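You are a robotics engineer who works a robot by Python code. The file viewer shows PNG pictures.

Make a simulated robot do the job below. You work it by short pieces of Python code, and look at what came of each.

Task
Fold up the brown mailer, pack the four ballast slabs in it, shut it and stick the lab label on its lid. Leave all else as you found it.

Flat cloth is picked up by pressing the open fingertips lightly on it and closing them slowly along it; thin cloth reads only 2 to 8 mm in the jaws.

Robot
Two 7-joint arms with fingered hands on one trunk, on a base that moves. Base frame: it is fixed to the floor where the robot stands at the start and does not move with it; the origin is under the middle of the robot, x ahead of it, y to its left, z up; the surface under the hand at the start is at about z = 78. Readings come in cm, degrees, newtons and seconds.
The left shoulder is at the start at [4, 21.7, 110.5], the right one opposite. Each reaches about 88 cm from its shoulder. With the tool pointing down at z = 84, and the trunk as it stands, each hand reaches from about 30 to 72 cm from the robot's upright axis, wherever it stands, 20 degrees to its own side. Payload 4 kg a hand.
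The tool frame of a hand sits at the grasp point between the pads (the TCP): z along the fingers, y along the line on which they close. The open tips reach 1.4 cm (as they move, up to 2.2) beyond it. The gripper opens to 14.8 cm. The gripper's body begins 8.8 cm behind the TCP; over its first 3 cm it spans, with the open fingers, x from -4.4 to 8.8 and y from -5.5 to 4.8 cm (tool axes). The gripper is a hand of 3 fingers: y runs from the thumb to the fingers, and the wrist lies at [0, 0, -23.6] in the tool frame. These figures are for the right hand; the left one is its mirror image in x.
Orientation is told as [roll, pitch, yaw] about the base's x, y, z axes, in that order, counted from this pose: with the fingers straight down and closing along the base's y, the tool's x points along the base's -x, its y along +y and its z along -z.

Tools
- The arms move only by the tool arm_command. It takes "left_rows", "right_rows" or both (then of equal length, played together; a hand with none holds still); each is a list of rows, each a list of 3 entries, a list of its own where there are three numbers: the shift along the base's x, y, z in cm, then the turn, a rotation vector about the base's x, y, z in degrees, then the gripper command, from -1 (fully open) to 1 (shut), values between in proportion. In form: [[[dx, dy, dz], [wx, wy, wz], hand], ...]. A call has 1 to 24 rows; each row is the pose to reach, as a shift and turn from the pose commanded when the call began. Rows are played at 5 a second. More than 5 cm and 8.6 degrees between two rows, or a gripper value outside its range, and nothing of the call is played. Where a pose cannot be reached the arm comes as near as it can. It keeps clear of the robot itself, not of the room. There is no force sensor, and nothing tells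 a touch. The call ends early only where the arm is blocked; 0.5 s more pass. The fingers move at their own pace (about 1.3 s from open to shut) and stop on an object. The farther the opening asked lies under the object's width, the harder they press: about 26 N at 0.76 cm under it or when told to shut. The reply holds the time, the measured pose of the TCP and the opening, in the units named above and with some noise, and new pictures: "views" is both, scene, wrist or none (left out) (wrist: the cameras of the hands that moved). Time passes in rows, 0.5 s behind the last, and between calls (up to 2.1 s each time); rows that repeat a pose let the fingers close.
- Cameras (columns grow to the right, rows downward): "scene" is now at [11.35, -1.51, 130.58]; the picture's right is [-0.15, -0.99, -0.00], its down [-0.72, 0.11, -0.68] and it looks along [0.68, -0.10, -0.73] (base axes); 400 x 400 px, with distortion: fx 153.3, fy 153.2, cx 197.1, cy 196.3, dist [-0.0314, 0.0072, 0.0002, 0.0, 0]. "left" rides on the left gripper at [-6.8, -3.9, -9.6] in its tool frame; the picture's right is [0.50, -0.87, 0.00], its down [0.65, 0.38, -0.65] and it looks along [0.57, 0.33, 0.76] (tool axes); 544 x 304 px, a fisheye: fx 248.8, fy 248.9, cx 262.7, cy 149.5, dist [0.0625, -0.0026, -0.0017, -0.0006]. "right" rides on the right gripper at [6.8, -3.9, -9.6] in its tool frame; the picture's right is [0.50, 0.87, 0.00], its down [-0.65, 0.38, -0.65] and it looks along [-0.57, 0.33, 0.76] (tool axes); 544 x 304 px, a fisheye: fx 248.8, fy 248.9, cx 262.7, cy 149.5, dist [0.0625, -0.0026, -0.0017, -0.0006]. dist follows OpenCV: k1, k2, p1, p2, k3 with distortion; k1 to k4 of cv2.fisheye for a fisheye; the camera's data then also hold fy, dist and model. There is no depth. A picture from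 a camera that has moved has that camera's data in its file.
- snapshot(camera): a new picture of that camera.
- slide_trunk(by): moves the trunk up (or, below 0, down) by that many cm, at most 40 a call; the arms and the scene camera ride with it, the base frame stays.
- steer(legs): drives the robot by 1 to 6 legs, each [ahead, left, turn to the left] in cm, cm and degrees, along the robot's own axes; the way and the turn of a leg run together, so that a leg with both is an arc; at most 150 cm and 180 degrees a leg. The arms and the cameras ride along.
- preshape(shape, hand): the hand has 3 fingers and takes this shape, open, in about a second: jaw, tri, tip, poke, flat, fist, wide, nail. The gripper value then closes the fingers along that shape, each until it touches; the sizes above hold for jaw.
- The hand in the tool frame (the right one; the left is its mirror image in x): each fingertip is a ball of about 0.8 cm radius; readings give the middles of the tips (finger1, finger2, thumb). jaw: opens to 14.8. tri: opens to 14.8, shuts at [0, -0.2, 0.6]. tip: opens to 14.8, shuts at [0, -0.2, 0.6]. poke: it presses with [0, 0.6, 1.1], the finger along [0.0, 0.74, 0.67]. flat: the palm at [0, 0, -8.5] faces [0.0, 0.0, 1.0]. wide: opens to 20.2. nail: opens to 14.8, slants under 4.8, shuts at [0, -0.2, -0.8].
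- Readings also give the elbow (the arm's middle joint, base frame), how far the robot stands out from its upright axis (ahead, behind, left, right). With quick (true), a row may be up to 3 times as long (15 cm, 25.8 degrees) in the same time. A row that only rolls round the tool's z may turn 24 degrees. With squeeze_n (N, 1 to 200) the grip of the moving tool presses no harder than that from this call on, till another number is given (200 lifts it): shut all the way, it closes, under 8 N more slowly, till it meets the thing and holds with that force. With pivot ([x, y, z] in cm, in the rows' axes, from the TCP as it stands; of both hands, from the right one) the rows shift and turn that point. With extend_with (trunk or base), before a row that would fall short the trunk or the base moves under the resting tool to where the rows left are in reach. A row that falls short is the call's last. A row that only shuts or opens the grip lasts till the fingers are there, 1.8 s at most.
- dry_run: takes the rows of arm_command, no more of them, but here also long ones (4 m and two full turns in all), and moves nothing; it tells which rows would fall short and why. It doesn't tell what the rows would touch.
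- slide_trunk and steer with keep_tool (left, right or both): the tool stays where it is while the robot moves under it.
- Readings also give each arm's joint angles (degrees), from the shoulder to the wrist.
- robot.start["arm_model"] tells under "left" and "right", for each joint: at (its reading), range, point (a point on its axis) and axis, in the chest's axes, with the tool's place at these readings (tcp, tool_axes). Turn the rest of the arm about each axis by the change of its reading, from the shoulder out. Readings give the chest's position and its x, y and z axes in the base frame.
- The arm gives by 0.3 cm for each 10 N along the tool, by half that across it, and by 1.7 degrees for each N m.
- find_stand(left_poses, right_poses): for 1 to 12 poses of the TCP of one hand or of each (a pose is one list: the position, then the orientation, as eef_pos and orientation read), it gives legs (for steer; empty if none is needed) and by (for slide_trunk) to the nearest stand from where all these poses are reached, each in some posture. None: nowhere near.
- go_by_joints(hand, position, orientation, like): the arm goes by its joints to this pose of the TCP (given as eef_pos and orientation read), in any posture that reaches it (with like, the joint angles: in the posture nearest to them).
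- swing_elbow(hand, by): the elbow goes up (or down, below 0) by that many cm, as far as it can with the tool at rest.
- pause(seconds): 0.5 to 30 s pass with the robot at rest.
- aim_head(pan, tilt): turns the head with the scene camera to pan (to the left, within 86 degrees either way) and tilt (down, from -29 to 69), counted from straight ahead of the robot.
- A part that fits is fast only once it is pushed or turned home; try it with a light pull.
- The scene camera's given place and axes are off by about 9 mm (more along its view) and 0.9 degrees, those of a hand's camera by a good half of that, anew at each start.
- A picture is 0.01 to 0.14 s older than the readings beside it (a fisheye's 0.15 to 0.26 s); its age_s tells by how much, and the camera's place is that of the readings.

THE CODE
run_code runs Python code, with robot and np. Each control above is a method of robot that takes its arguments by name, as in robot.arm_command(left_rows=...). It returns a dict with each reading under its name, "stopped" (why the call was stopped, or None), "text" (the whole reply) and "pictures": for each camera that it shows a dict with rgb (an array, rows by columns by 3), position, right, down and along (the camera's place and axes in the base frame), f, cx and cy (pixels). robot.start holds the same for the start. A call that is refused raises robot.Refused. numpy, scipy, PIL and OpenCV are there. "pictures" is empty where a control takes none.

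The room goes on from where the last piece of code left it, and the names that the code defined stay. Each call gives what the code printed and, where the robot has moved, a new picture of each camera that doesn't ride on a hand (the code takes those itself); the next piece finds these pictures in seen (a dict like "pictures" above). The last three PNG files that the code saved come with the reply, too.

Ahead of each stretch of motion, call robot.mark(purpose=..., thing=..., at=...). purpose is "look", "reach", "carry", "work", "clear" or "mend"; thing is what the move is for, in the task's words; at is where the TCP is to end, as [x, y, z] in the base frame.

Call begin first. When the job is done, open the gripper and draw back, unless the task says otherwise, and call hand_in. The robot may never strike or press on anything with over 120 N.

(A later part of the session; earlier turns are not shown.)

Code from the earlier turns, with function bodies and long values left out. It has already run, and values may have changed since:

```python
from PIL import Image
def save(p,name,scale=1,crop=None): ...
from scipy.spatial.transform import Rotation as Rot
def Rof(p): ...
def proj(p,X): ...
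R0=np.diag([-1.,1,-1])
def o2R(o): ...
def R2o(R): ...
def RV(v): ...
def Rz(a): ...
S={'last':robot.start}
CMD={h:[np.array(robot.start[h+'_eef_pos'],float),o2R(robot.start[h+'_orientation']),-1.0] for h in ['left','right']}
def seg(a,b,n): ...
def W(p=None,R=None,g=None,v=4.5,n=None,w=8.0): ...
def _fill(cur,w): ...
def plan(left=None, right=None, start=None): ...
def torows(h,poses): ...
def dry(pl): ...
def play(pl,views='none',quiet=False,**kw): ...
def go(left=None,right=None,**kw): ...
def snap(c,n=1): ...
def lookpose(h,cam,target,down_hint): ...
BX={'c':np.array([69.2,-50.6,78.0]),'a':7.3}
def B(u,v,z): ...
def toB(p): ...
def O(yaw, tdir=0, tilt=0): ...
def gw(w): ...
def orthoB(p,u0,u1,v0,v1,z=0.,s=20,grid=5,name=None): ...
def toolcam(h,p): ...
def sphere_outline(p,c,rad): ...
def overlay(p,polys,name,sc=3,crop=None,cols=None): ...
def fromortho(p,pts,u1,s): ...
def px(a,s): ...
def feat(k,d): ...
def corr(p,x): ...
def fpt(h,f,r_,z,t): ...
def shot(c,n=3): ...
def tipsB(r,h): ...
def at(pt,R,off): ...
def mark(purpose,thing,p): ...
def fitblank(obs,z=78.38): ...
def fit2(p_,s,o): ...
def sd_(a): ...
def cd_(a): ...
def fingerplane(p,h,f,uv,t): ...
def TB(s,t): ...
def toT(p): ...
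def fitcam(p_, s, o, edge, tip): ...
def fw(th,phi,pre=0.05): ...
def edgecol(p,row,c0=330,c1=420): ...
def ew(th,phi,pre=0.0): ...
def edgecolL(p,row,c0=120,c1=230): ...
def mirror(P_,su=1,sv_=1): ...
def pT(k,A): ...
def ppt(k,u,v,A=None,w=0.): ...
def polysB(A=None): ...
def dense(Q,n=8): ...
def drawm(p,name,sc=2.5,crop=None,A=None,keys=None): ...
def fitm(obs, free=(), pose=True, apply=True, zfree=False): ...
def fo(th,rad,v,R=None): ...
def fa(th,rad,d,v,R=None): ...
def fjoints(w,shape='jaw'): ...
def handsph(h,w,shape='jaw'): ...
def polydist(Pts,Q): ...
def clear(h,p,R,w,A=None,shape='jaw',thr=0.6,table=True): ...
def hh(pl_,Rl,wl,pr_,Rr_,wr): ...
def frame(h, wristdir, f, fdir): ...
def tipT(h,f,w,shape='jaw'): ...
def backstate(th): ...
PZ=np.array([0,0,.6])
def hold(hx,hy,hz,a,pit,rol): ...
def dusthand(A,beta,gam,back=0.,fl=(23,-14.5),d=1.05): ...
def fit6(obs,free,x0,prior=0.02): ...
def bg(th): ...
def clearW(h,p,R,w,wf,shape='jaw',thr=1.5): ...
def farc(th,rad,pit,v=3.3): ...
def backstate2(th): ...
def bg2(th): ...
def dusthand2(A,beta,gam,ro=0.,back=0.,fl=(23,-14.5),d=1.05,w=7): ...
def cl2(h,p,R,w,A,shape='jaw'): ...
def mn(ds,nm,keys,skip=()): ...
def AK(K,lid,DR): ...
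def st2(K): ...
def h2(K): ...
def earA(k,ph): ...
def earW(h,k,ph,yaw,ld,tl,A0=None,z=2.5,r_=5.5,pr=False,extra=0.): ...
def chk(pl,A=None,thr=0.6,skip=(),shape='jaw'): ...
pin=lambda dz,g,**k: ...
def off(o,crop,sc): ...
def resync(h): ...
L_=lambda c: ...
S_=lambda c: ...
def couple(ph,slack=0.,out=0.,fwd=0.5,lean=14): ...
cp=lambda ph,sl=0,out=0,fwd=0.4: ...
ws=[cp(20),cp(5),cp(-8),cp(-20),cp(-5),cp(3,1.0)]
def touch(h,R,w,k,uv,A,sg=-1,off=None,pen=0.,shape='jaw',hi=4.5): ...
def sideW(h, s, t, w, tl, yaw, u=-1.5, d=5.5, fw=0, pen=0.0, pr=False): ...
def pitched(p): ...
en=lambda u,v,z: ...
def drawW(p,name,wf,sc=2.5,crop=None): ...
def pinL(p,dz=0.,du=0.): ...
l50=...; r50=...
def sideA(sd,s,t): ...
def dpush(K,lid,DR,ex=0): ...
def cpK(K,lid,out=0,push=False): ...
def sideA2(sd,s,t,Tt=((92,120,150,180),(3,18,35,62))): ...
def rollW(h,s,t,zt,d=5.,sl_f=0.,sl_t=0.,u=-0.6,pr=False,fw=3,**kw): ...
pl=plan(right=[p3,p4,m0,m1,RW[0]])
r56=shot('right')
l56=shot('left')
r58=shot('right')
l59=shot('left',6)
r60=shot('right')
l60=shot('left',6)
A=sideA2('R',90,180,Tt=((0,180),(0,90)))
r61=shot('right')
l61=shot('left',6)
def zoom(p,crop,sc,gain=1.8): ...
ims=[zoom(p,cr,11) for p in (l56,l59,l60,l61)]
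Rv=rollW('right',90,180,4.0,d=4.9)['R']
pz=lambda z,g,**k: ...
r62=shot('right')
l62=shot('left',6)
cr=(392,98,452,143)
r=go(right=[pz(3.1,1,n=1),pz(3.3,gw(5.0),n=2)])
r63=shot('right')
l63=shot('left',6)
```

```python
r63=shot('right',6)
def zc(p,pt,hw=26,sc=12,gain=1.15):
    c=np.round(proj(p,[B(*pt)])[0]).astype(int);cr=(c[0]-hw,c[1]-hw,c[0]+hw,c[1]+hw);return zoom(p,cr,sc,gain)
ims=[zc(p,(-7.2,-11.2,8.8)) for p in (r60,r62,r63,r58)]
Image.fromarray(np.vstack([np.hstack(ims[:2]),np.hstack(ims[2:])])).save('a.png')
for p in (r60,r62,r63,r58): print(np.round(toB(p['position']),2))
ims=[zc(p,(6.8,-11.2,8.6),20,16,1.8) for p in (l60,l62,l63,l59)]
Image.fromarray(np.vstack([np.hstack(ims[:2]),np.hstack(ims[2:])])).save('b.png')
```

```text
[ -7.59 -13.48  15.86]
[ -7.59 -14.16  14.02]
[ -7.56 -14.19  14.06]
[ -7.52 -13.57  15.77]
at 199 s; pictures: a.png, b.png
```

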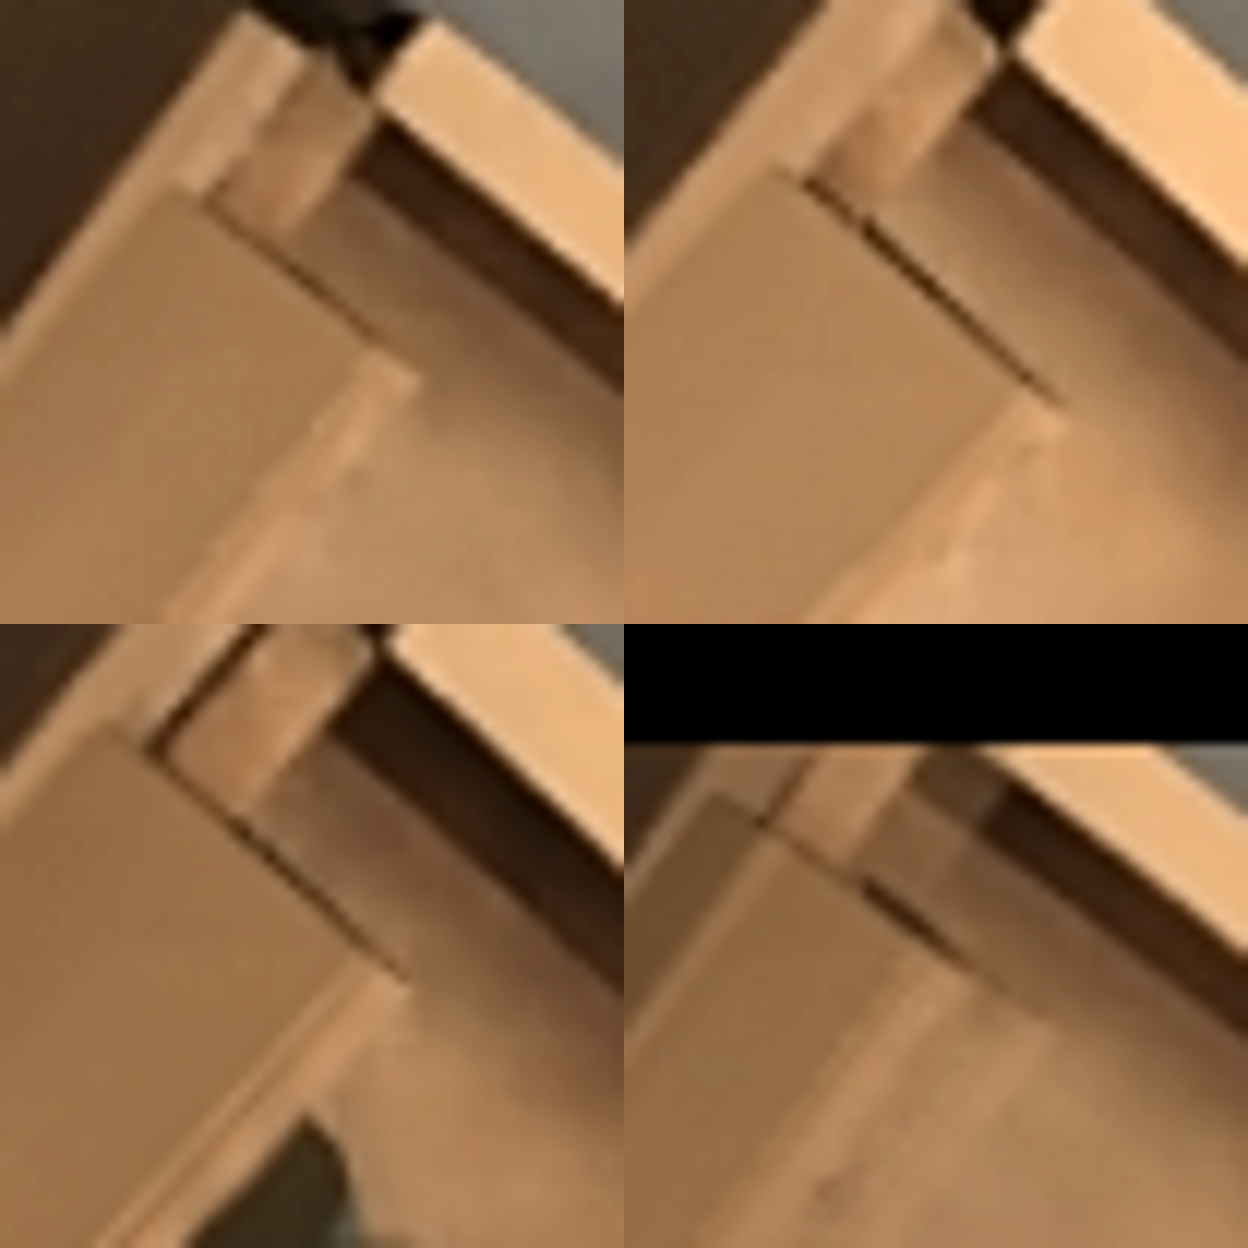

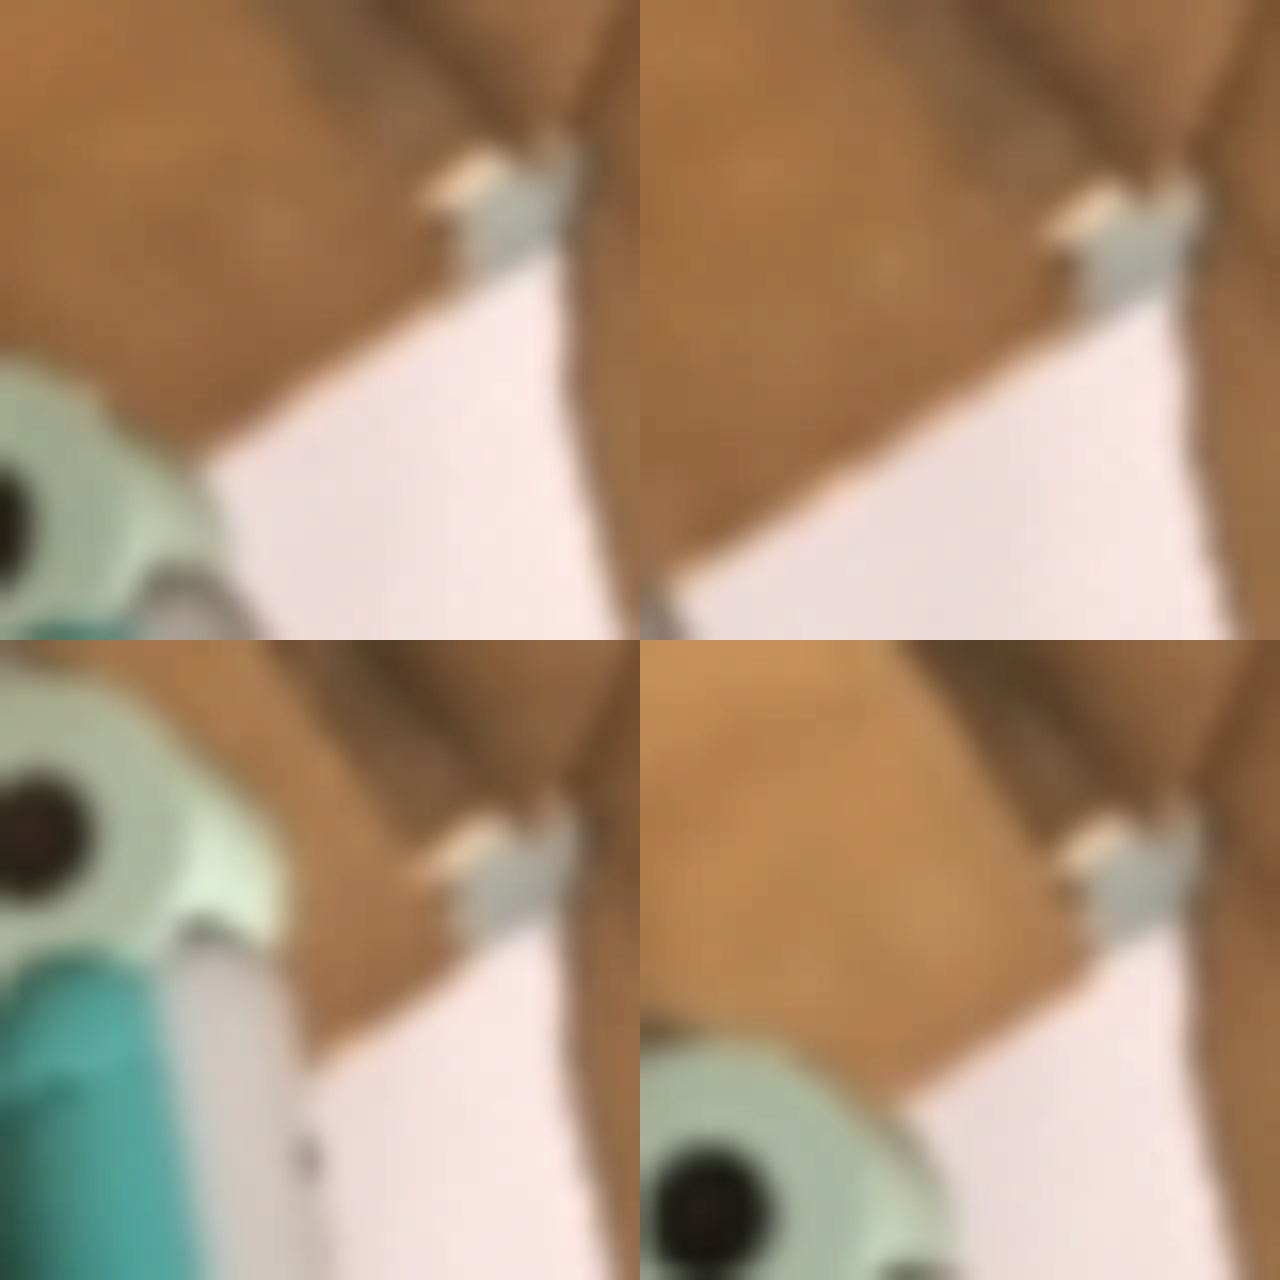

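```python
A=sideA2('R',90,180,Tt=((0,180),(0,66)))
def palmW(fw,tl,u,v,z,w,**k):
    R=Rz(BX['a'])@RV([0,-fw,0])@RV([tl,0,0])@R0;return W(at((u,v,z),R,PZ),R,gw(w),**k)
for fw,tl in ((32,0),(32,5),(28,0)):
    w_=palmW(fw,tl,2.2,-11.2,3.0,3.6);ds,nn=cl2('right',w_['p'],w_['R'],3.6,A)
    print(fw,tl,mn(ds,nn,['TR']),mn(ds,nn,['SR'],('body',)),mn(ds,nn,['IR'],('body',)),mn(ds,nn,['F']),mn(ds,nn,['base']),mn(ds,nn,['K','lid','DR']),hh(CMD['left'][0],CMD['left'][1],0.3,w_['p'],w_['R'],3.6))
    d=dry(plan(right=[palmW(fw,tl,2.2,-11.2,4.4,3.6),w_,palmW(fw,tl,2.2,-11.2,1.4,0)]))
```

```text
32 0 (0.5, 'TR:body') (0.7, 'SR:f2tip') (0.2, 'IR:f2tip') (1.4, 'F:body') (0.6, 'base:f1tip') (3.0, 'K:f2L1') (10.1, 'f2L2', 'body')
6 rows; every row is in reach
right fingertips at the last pose, as now bent (base frame): [[63.9, -61.3, 77.7], [69.0, -60.8, 80.9], [67.3, -66.0, 79.3]]
32 5 (0.0, 'TR:f1L3') (0.6, 'SR:f1L3') (-0.0, 'IR:f1L3') (1.4, 'F:body') (0.7, 'base:f1tip') (3.0, 'K:f2tip') (11.1, 'f2L2', 'body')
6 rows; every row is in reach
right fingertips at the last pose, as now bent (base frame): [[63.8, -61.3, 77.8], [68.9, -60.8, 81.0], [67.4, -66.0, 79.1]]
28 0 (0.7, 'TR:f1L3') (0.7, 'SR:f1tip') (0.2, 'IR:f2tip') (2.0, 'F:cam') (0.7, 'base:f1tip') (2.7, 'K:f2L1') (10.5, 'f2L2', 'body')
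6 rows; every row is in reach
right fingertips at the last pose, as now bent (base frame): [[63.8, -61.3, 77.9], [69.1, -60.7, 80.7], [67.3, -66.0, 79.3]]
at 199 s; pictures: scene
```

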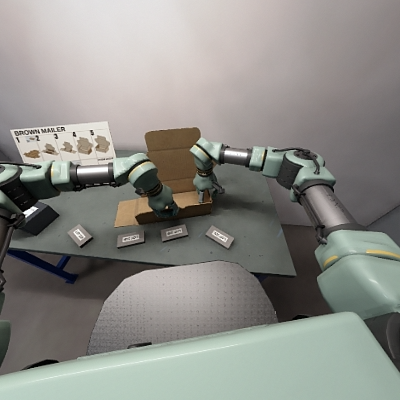

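```python
ws=[palmW(15,-2,1,-11.0,4.6,4.6,v=2),palmW(34,0,2.8,-11.1,4.6,4.0,v=2),palmW(34,0,2.8,-11.1,3.1,4.0,v=0.75)]
pl=plan(right=ws);d=dry(plan(right=ws+[palmW(34,0,2.8,-11.1,1.2,0)]))
if 'every row' in d['text']:
    mark('work','brown mailer: right inner panel, tabs into the slots',ws[-1]['p'])
    r=play(pl);print(tipsB(r,'right'))
    r64=shot('right');l64=shot('left',6);s64=shot('scene',6)
    save(l64,'a.png',2.5);drawm(r64,'b.png',2.5,A=A);save(s64,'c.png',10,(160,140,260,230))
```

```text
Traceback (most recent call last):
  File "code139", line 1, in <module>
    ws=[palmW(15,-2,1,-11.0,4.6,4.6,v=2),palmW(34,0,2.8,-11.1,4.6,4.0,v=2),palmW(34,0,2.8,-11.1,3.1,4.0,v=0.75)]
        ~~~~~^^^^^^^^^^^^^^^^^^^^^^^^^^^
TypeError: palmW() got multiple values for argument 'v'
at 199 s; pictures: none, as the robot has not moved
```

```python
def palmW(fw,tl,u,vv,z,w,**k):
    R=Rz(BX['a'])@RV([0,-fw,0])@RV([tl,0,0])@R0;return W(at((u,vv,z),R,PZ),R,gw(w),**k)
ws=[palmW(15,-2,1,-11.0,4.6,4.6,v=2),palmW(34,0,2.8,-11.1,4.6,4.0,v=2),palmW(34,0,2.8,-11.1,3.1,4.0,v=0.75)]
pl=plan(right=ws);d=dry(plan(right=ws+[palmW(34,0,2.8,-11.1,1.2,0)]))
if 'every row' in d['text']:
    mark('work','brown mailer: right inner panel, tabs into the slots',ws[-1]['p'])
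    r=play(pl);print(tipsB(r,'right'))
    r64=shot('right');l64=shot('left',6);s64=shot('scene',6)
    save(l64,'a.png',2.5);drawm(r64,'b.png',2.5,A=A);save(s64,'c.png',10,(160,140,260,230))
```

```text
8 rows; every row is in reach
right fingertips at the last pose, as now bent (base frame): [[64.6, -61.1, 77.4], [69.5, -60.6, 80.7], [67.9, -65.8, 79.1]]
t 201.2 stopped None
  left [ 54.41 -48.55  84.27] [-6.4, 14.0, 95.0] w 0.65 err [-0.04 -0.2   0.52] 0.3 ('J', [90.3, 27.5, -98.2, 107.7, -119.1, 79.6, 58.8], 'elb', [40.5, -17.34, 110.84])
  right [ 66.97 -62.72  81.62] [0.7, -33.7, 7.6] w 4.06 err [-0.13 -0.1   0.02] 0.7 ('J', [77.1, 31.9, -90.4, 105.9, -162.7, 91.3, 140.6], 'elb', [45.94, -91.71, 104.04])
[[  0.49  -9.67   1.71]
 [  4.65  -9.78   4.42]
 [  2.65 -13.97   3.09]]
at 201 s; pictures: scene, a.png, b.png, c.png
```

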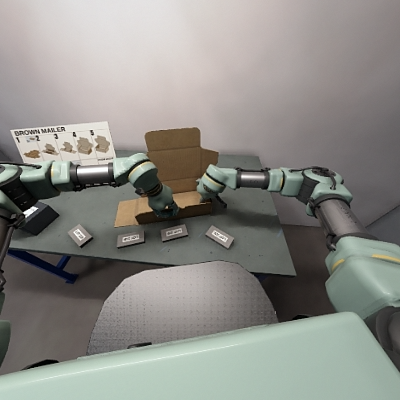

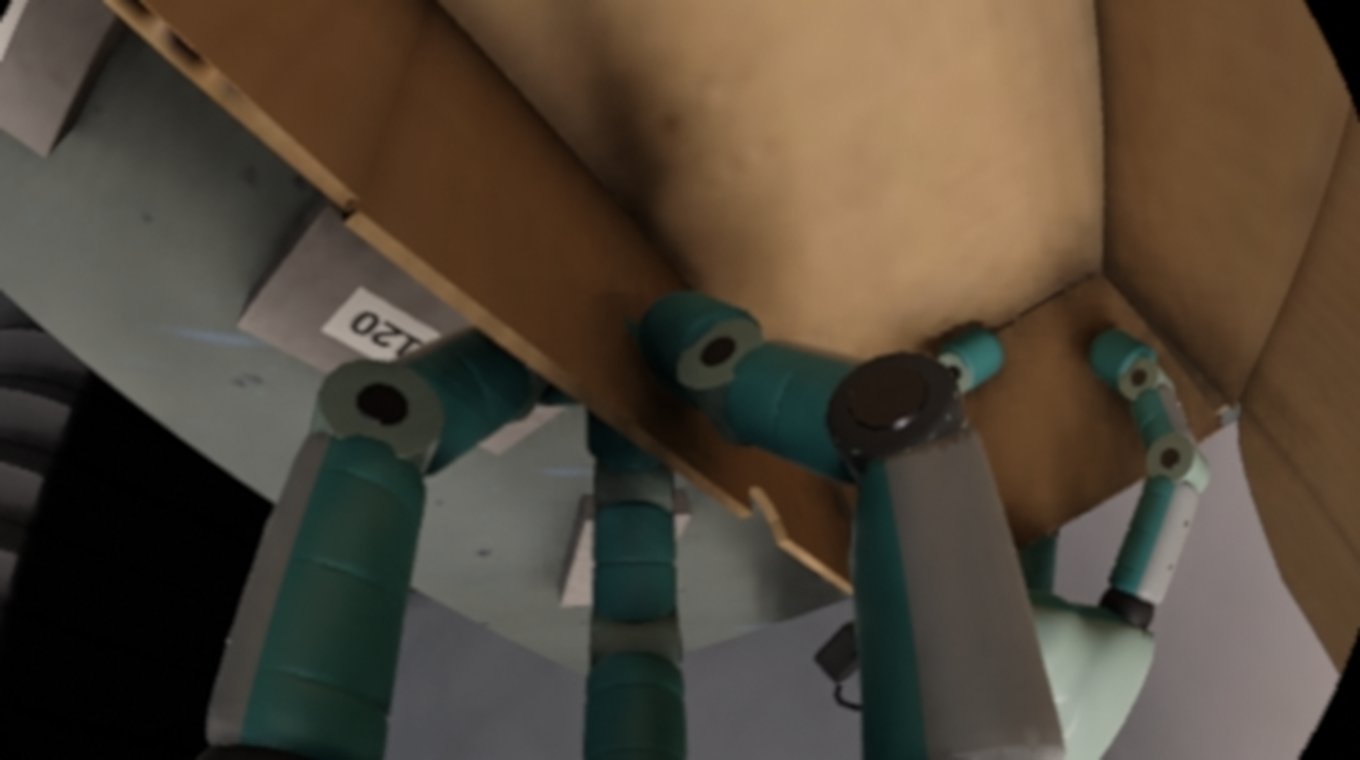

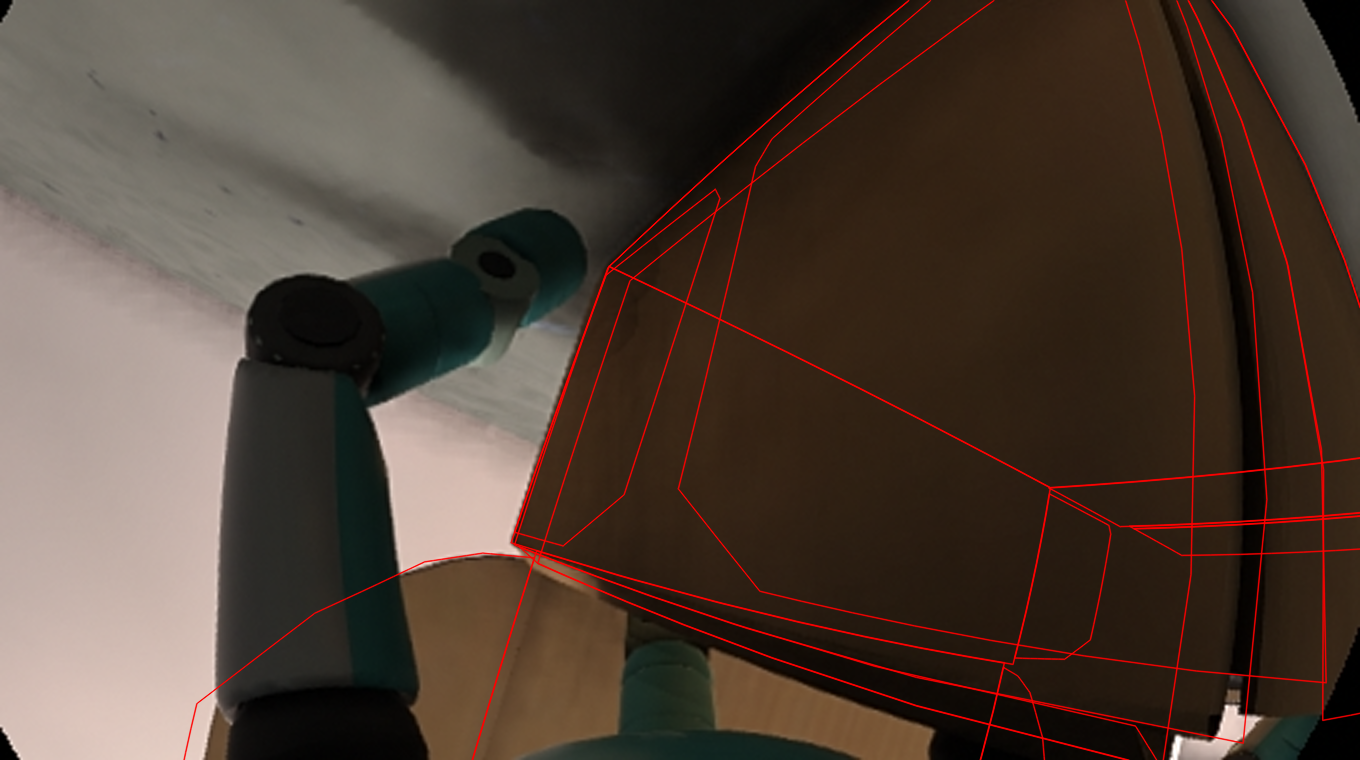

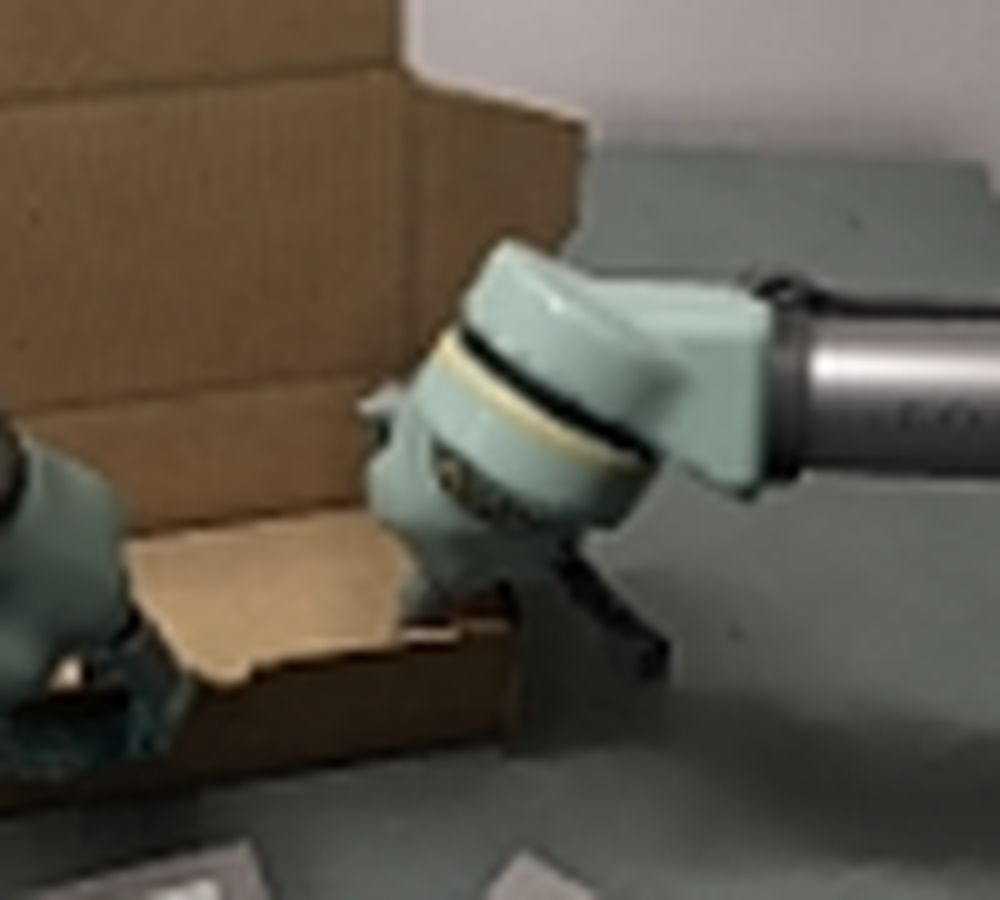

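```python
r=go(right=[palmW(34,0,2.8,-11.1,2.9,2.7,n=2),palmW(34,0,2.8,-11.1,2.2,2.7,n=2)]);print(tipsB(r,'right'))
r65=shot('right');l65=shot('left',6)
cr=(392,98,452,143);Image.fromarray(np.hstack([zoom(p,cr,11) for p in (l62,l65)])).save('a.png');save(r65,'b.png',2.5)
```

```text
t 202.8 stopped None
  left [ 54.43 -48.56  84.27] [-6.4, 14.0, 94.9] w 0.66 err [-0.02 -0.21  0.52] 0.3 ('J', [90.3, 27.5, -98.1, 107.6, -119.0, 79.6, 58.8], 'elb', [40.85, -17.39, 111.19])
  right [ 67.11 -62.5   80.7 ] [0.6, -33.8, 7.7] w 2.57 err [0.01 0.12 0.  ] 0.6 ('J', [75.9, 31.5, -90.5, 105.1, -163.5, 90.5, 140.8], 'elb', [46.21, -91.19, 103.27])
[[  1.46 -10.2    1.51]
 [  3.75 -10.31   3.07]
 [  2.66 -12.63   2.4 ]]
at 203 s; pictures: scene, a.png, b.png
```

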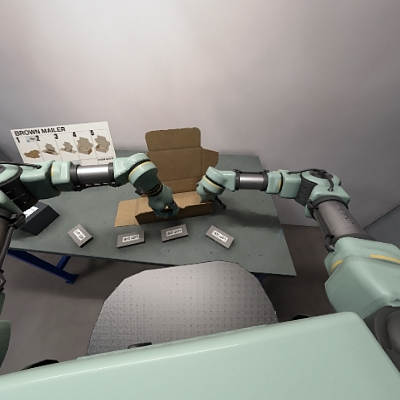

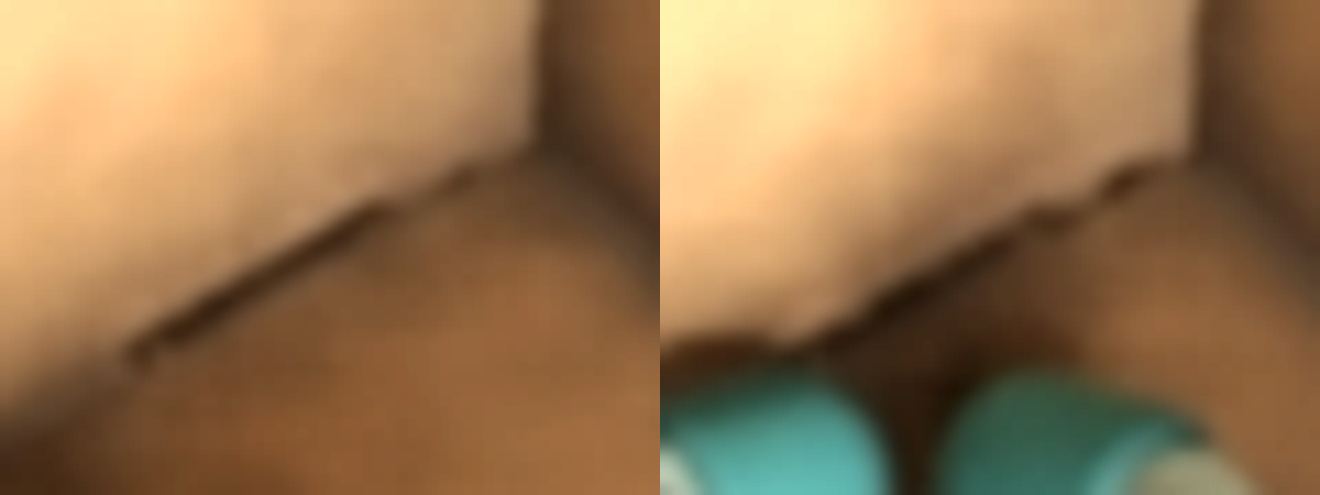

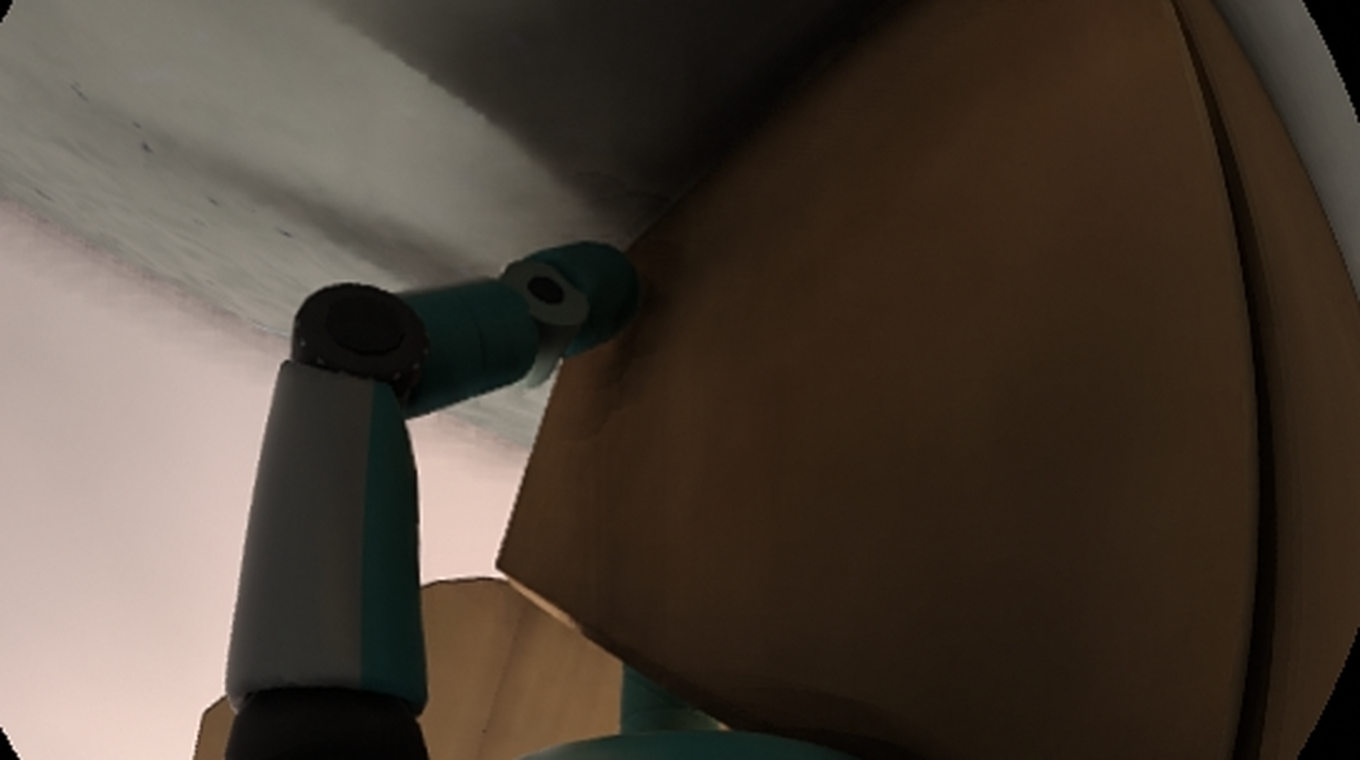

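```python
def toolpose(pic,h):
    # tool pose from a hand camera's own pose (uncorrected offset is small)
    Ct=np.array([[0.50,0.87,0],[-0.65,0.38,-0.65],[-0.57,0.33,0.76]]) if h=='right' else np.array([[0.50,-0.87,0],[0.65,0.38,-0.65],[0.57,0.33,0.76]])
    U,_,V=np.linalg.svd(Rof(pic).T@Ct);R=U@V
    return pic['position']-R@np.array([6.8 if h=='right' else -6.8,-3.9,-9.6]),R
def ring(z,r_): return np.array([[r_*cd_(a),r_*sd_(a),z] for a in range(0,361,15)])
r=S['last'];pR,RR_=np.array(r['right_eef_pos']),o2R(r['right_orientation'])
pls=[proj(l65,ring(z,r_)@RR_.T+pR) for z,r_ in ((-8.7,1.3),(-8.7,3.3))]+[proj(l65,[B(u,-11.0,9.2) for u in np.linspace(-7,7,10)])]
overlay(l65,pls,'a.png',6,(320,170,490,304))
pL,RL_=toolpose(l50,'left')
pls=[proj(r50,ring(z,r_)@RL_.T+pL) for z,r_ in ((-8.7,1.3),(-8.7,3.3))]
overlay(r50,pls,'b.png',6,(280,0,460,110))
pL,RL_=toolpose(l56,'left')
pls=[proj(r56,ring(z,r_)@RL_.T+pL) for z,r_ in ((-8.7,1.3),(-8.7,3.3))]
overlay(r56,pls,'c.png',8,(370,0,500,110))
```

```text
at 203 s; pictures: a.png, b.png, c.png
```

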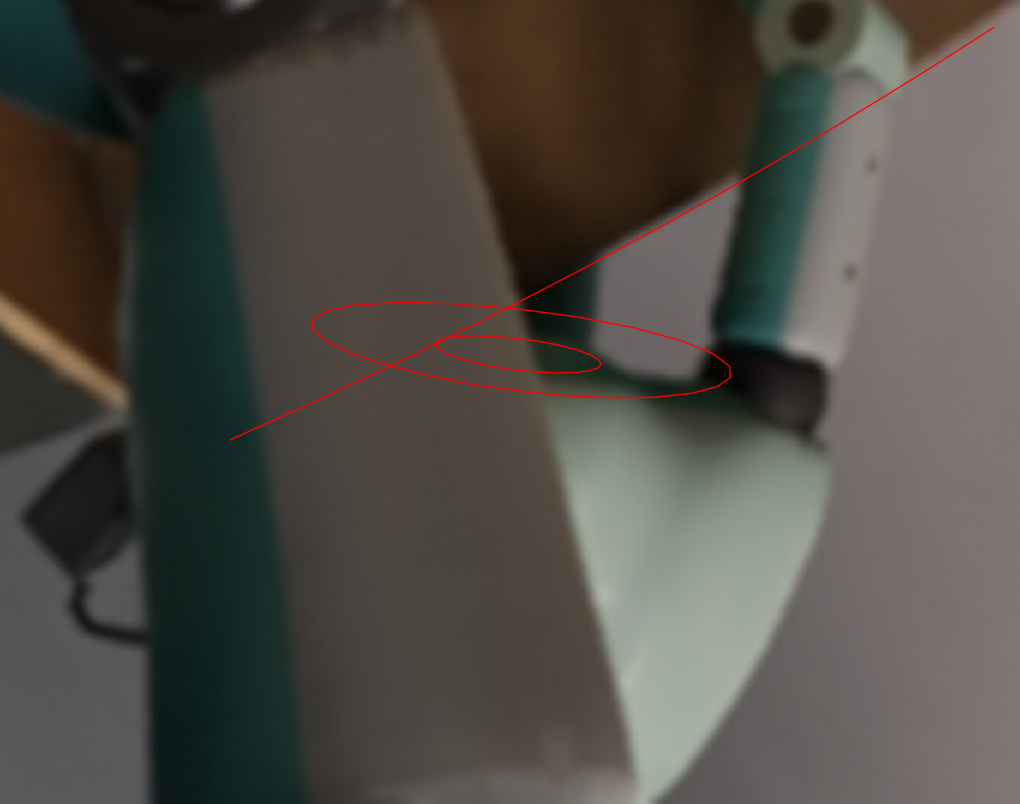

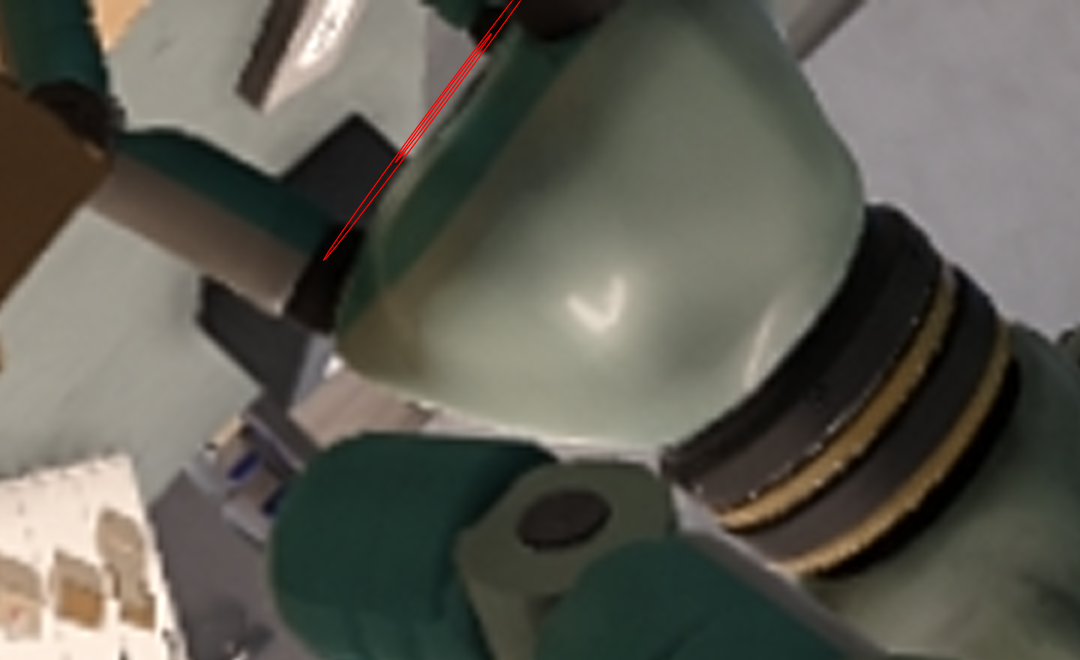

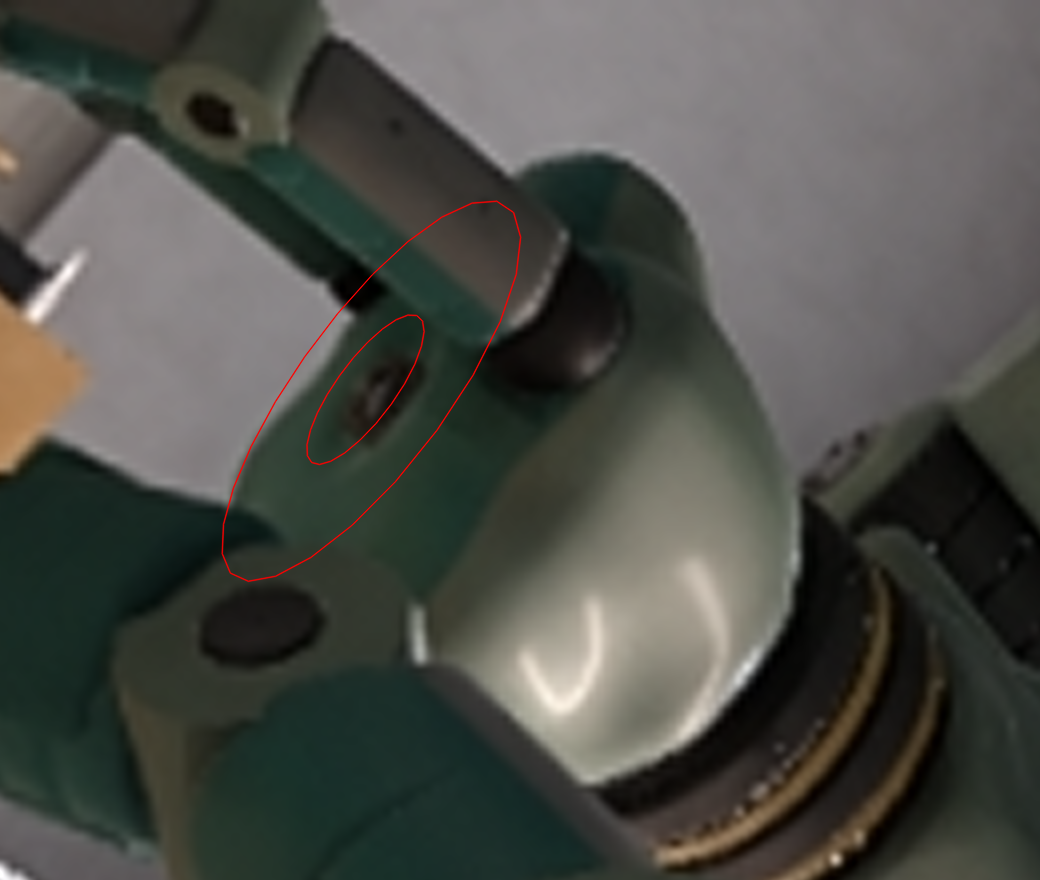

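```python
for fw,tl,z in ((37,0,1.2),(40,0,0.3),(40,3,0.3)):
    d=dry(plan(right=[palmW(fw,tl,2.8,-11.1,z,0)]))
```

```text
1 rows; every row is in reach
right fingertips at the last pose, as now bent (base frame): [[66.0, -62.0, 78.4], [68.2, -61.8, 80.1], [67.5, -64.2, 79.3]]
1 rows; every row is in reach
right fingertips at the last pose, as now bent (base frame): [[66.1, -62.0, 77.5], [68.2, -61.8, 79.3], [67.5, -64.2, 78.4]]
1 rows; every row is in reach
right fingertips at the last pose, as now bent (base frame): [[66.0, -62.0, 77.5], [68.2, -61.8, 79.3], [67.6, -64.2, 78.3]]
at 203 s; pictures: scene
```

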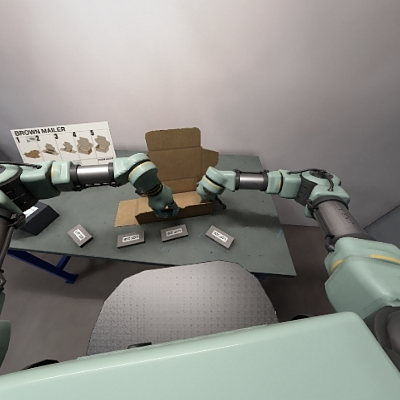

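```python
def errs(r,h):
    R=o2R(r[h+'_orientation']);e=Rz(-BX['a'])@(np.array(r[h+'_eef_pos'])-CMD[h][0]);a=Rz(-BX['a'])@np.degrees(Rot.from_matrix(R@CMD[h][1].T).as_rotvec());print('err box',np.round(e,2),'rot',np.round(a,1))
r=go(right=[W(g=1),palmW(37.5,0,2.8,-11.15,1.2,0,n=3)]);print(tipsB(r,'right'));errs(r,'right')
r66=shot('right');l66=shot('left',6)
cr=(392,98,452,143);Image.fromarray(np.hstack([zoom(p,cr,11) for p in (l62,l66)])).save('a.png')
ims=[zc(p,(6.8,-11.2,8.6),20,16,1.8) for p in (l62,l66)];Image.fromarray(np.hstack(ims)).save('b.png')
```

```text
t 204.4 stopped None
  left [ 54.42 -48.57  84.26] [-6.5, 14.0, 94.9] w 0.66 err [-0.03 -0.22  0.51] 0.3 ('J', [89.8, 27.4, -98.4, 107.3, -119.4, 79.2, 58.8], 'elb', [40.75, -17.56, 111.04])
  right [ 67.26 -62.56  80.56] [1.1, -36.3, 7.5] w 2.08 err [0.19 0.11 0.88] 1.5 ('J', [82.5, 31.2, -102.4, 105.9, -161.8, 81.7, 152.8], 'elb', [46.69, -91.06, 106.66])
[[  2.25 -10.37   2.07]
 [  3.13 -10.33   2.83]
 [  2.83 -12.34   2.23]]
err box [0.2  0.09 0.88] rot [0.9 1.2 0.4]
at 204 s; pictures: scene, a.png, b.png
```

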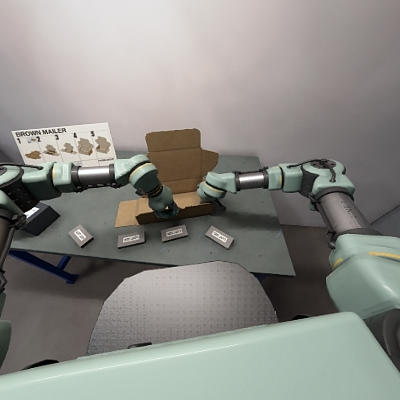

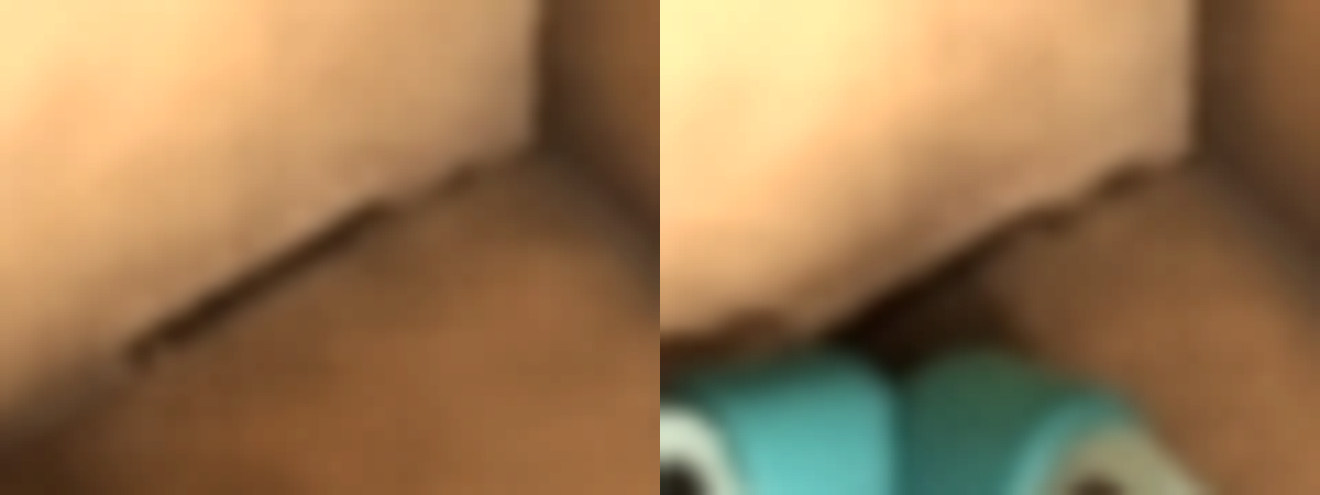

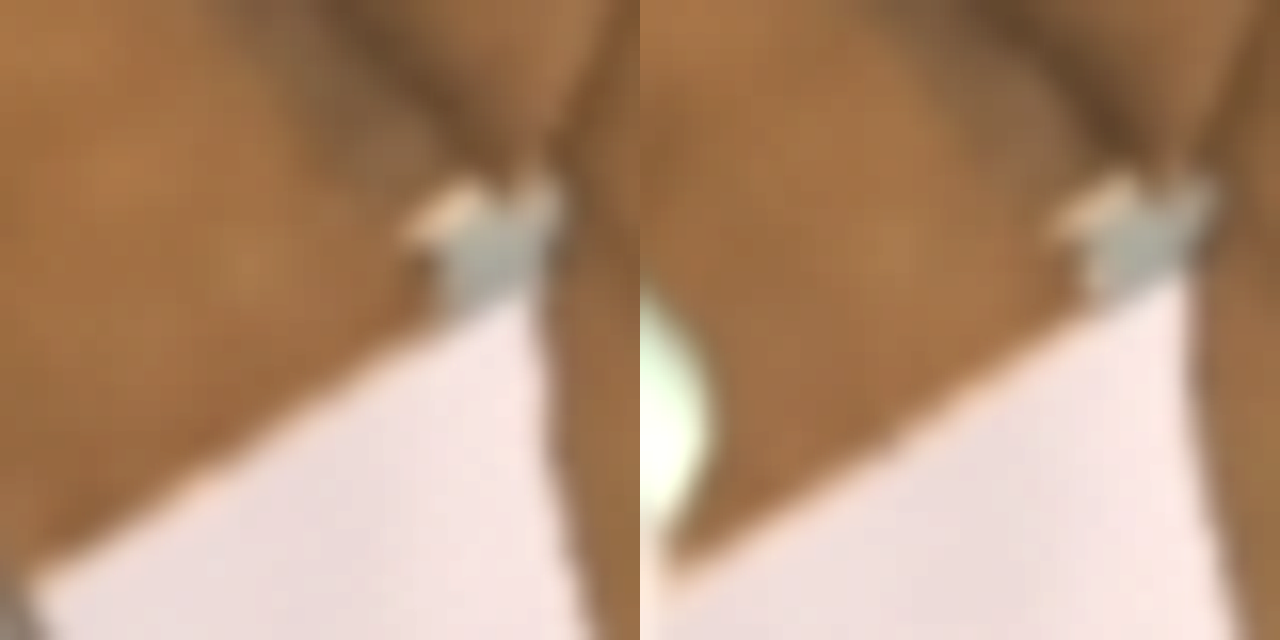

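```python
w_=palmW(42,0,2.8,-11.15,0.45,0,n=4);d=dry(plan(right=w_))
if 'every row' in d['text']:
    r=go(right=w_);print(tipsB(r,'right'));errs(r,'right')
    r67=shot('right');l67=shot('left',6)
    cr=(392,98,452,143);Image.fromarray(np.hstack([zoom(p,cr,11) for p in (l66,l67)])).save('a.png')
    ims=[zc(p,(6.8,-11.2,8.6),20,16,1.8) for p in (l66,l67)];Image.fromarray(np.hstack(ims)).save('b.png');save(r67,'c.png',2.5)
```

```text
4 rows; every row is in reach
right fingertips at the last pose, as now bent (base frame): [[66.6, -62.0, 78.4], [67.4, -61.9, 79.1], [67.4, -63.9, 78.6]]
t 205.5 stopped None
  left [ 54.42 -48.57  84.26] [-6.6, 14.1, 94.9] w 0.66 err [-0.03 -0.22  0.51] 0.3 ('J', [89.1, 27.3, -98.7, 107.0, -120.0, 78.6, 58.9], 'elb', [40.98, -17.29, 111.23])
  right [ 67.29 -62.58  80.56] [0.9, -37.3, 7.7] w 2.09 err [0.25 0.1  1.66] 4.8 ('J', [92.1, 27.7, -118.5, 105.8, -158.1, 70.9, 168.0], 'elb', [47.66, -89.29, 112.18])
[[  2.29 -10.4    2.06]
 [  3.16 -10.35   2.84]
 [  2.85 -12.21   2.31]]
err box [0.26 0.06 1.66] rot [0.7 4.7 0.5]
at 206 s; pictures: scene, a.png, b.png, c.png
```

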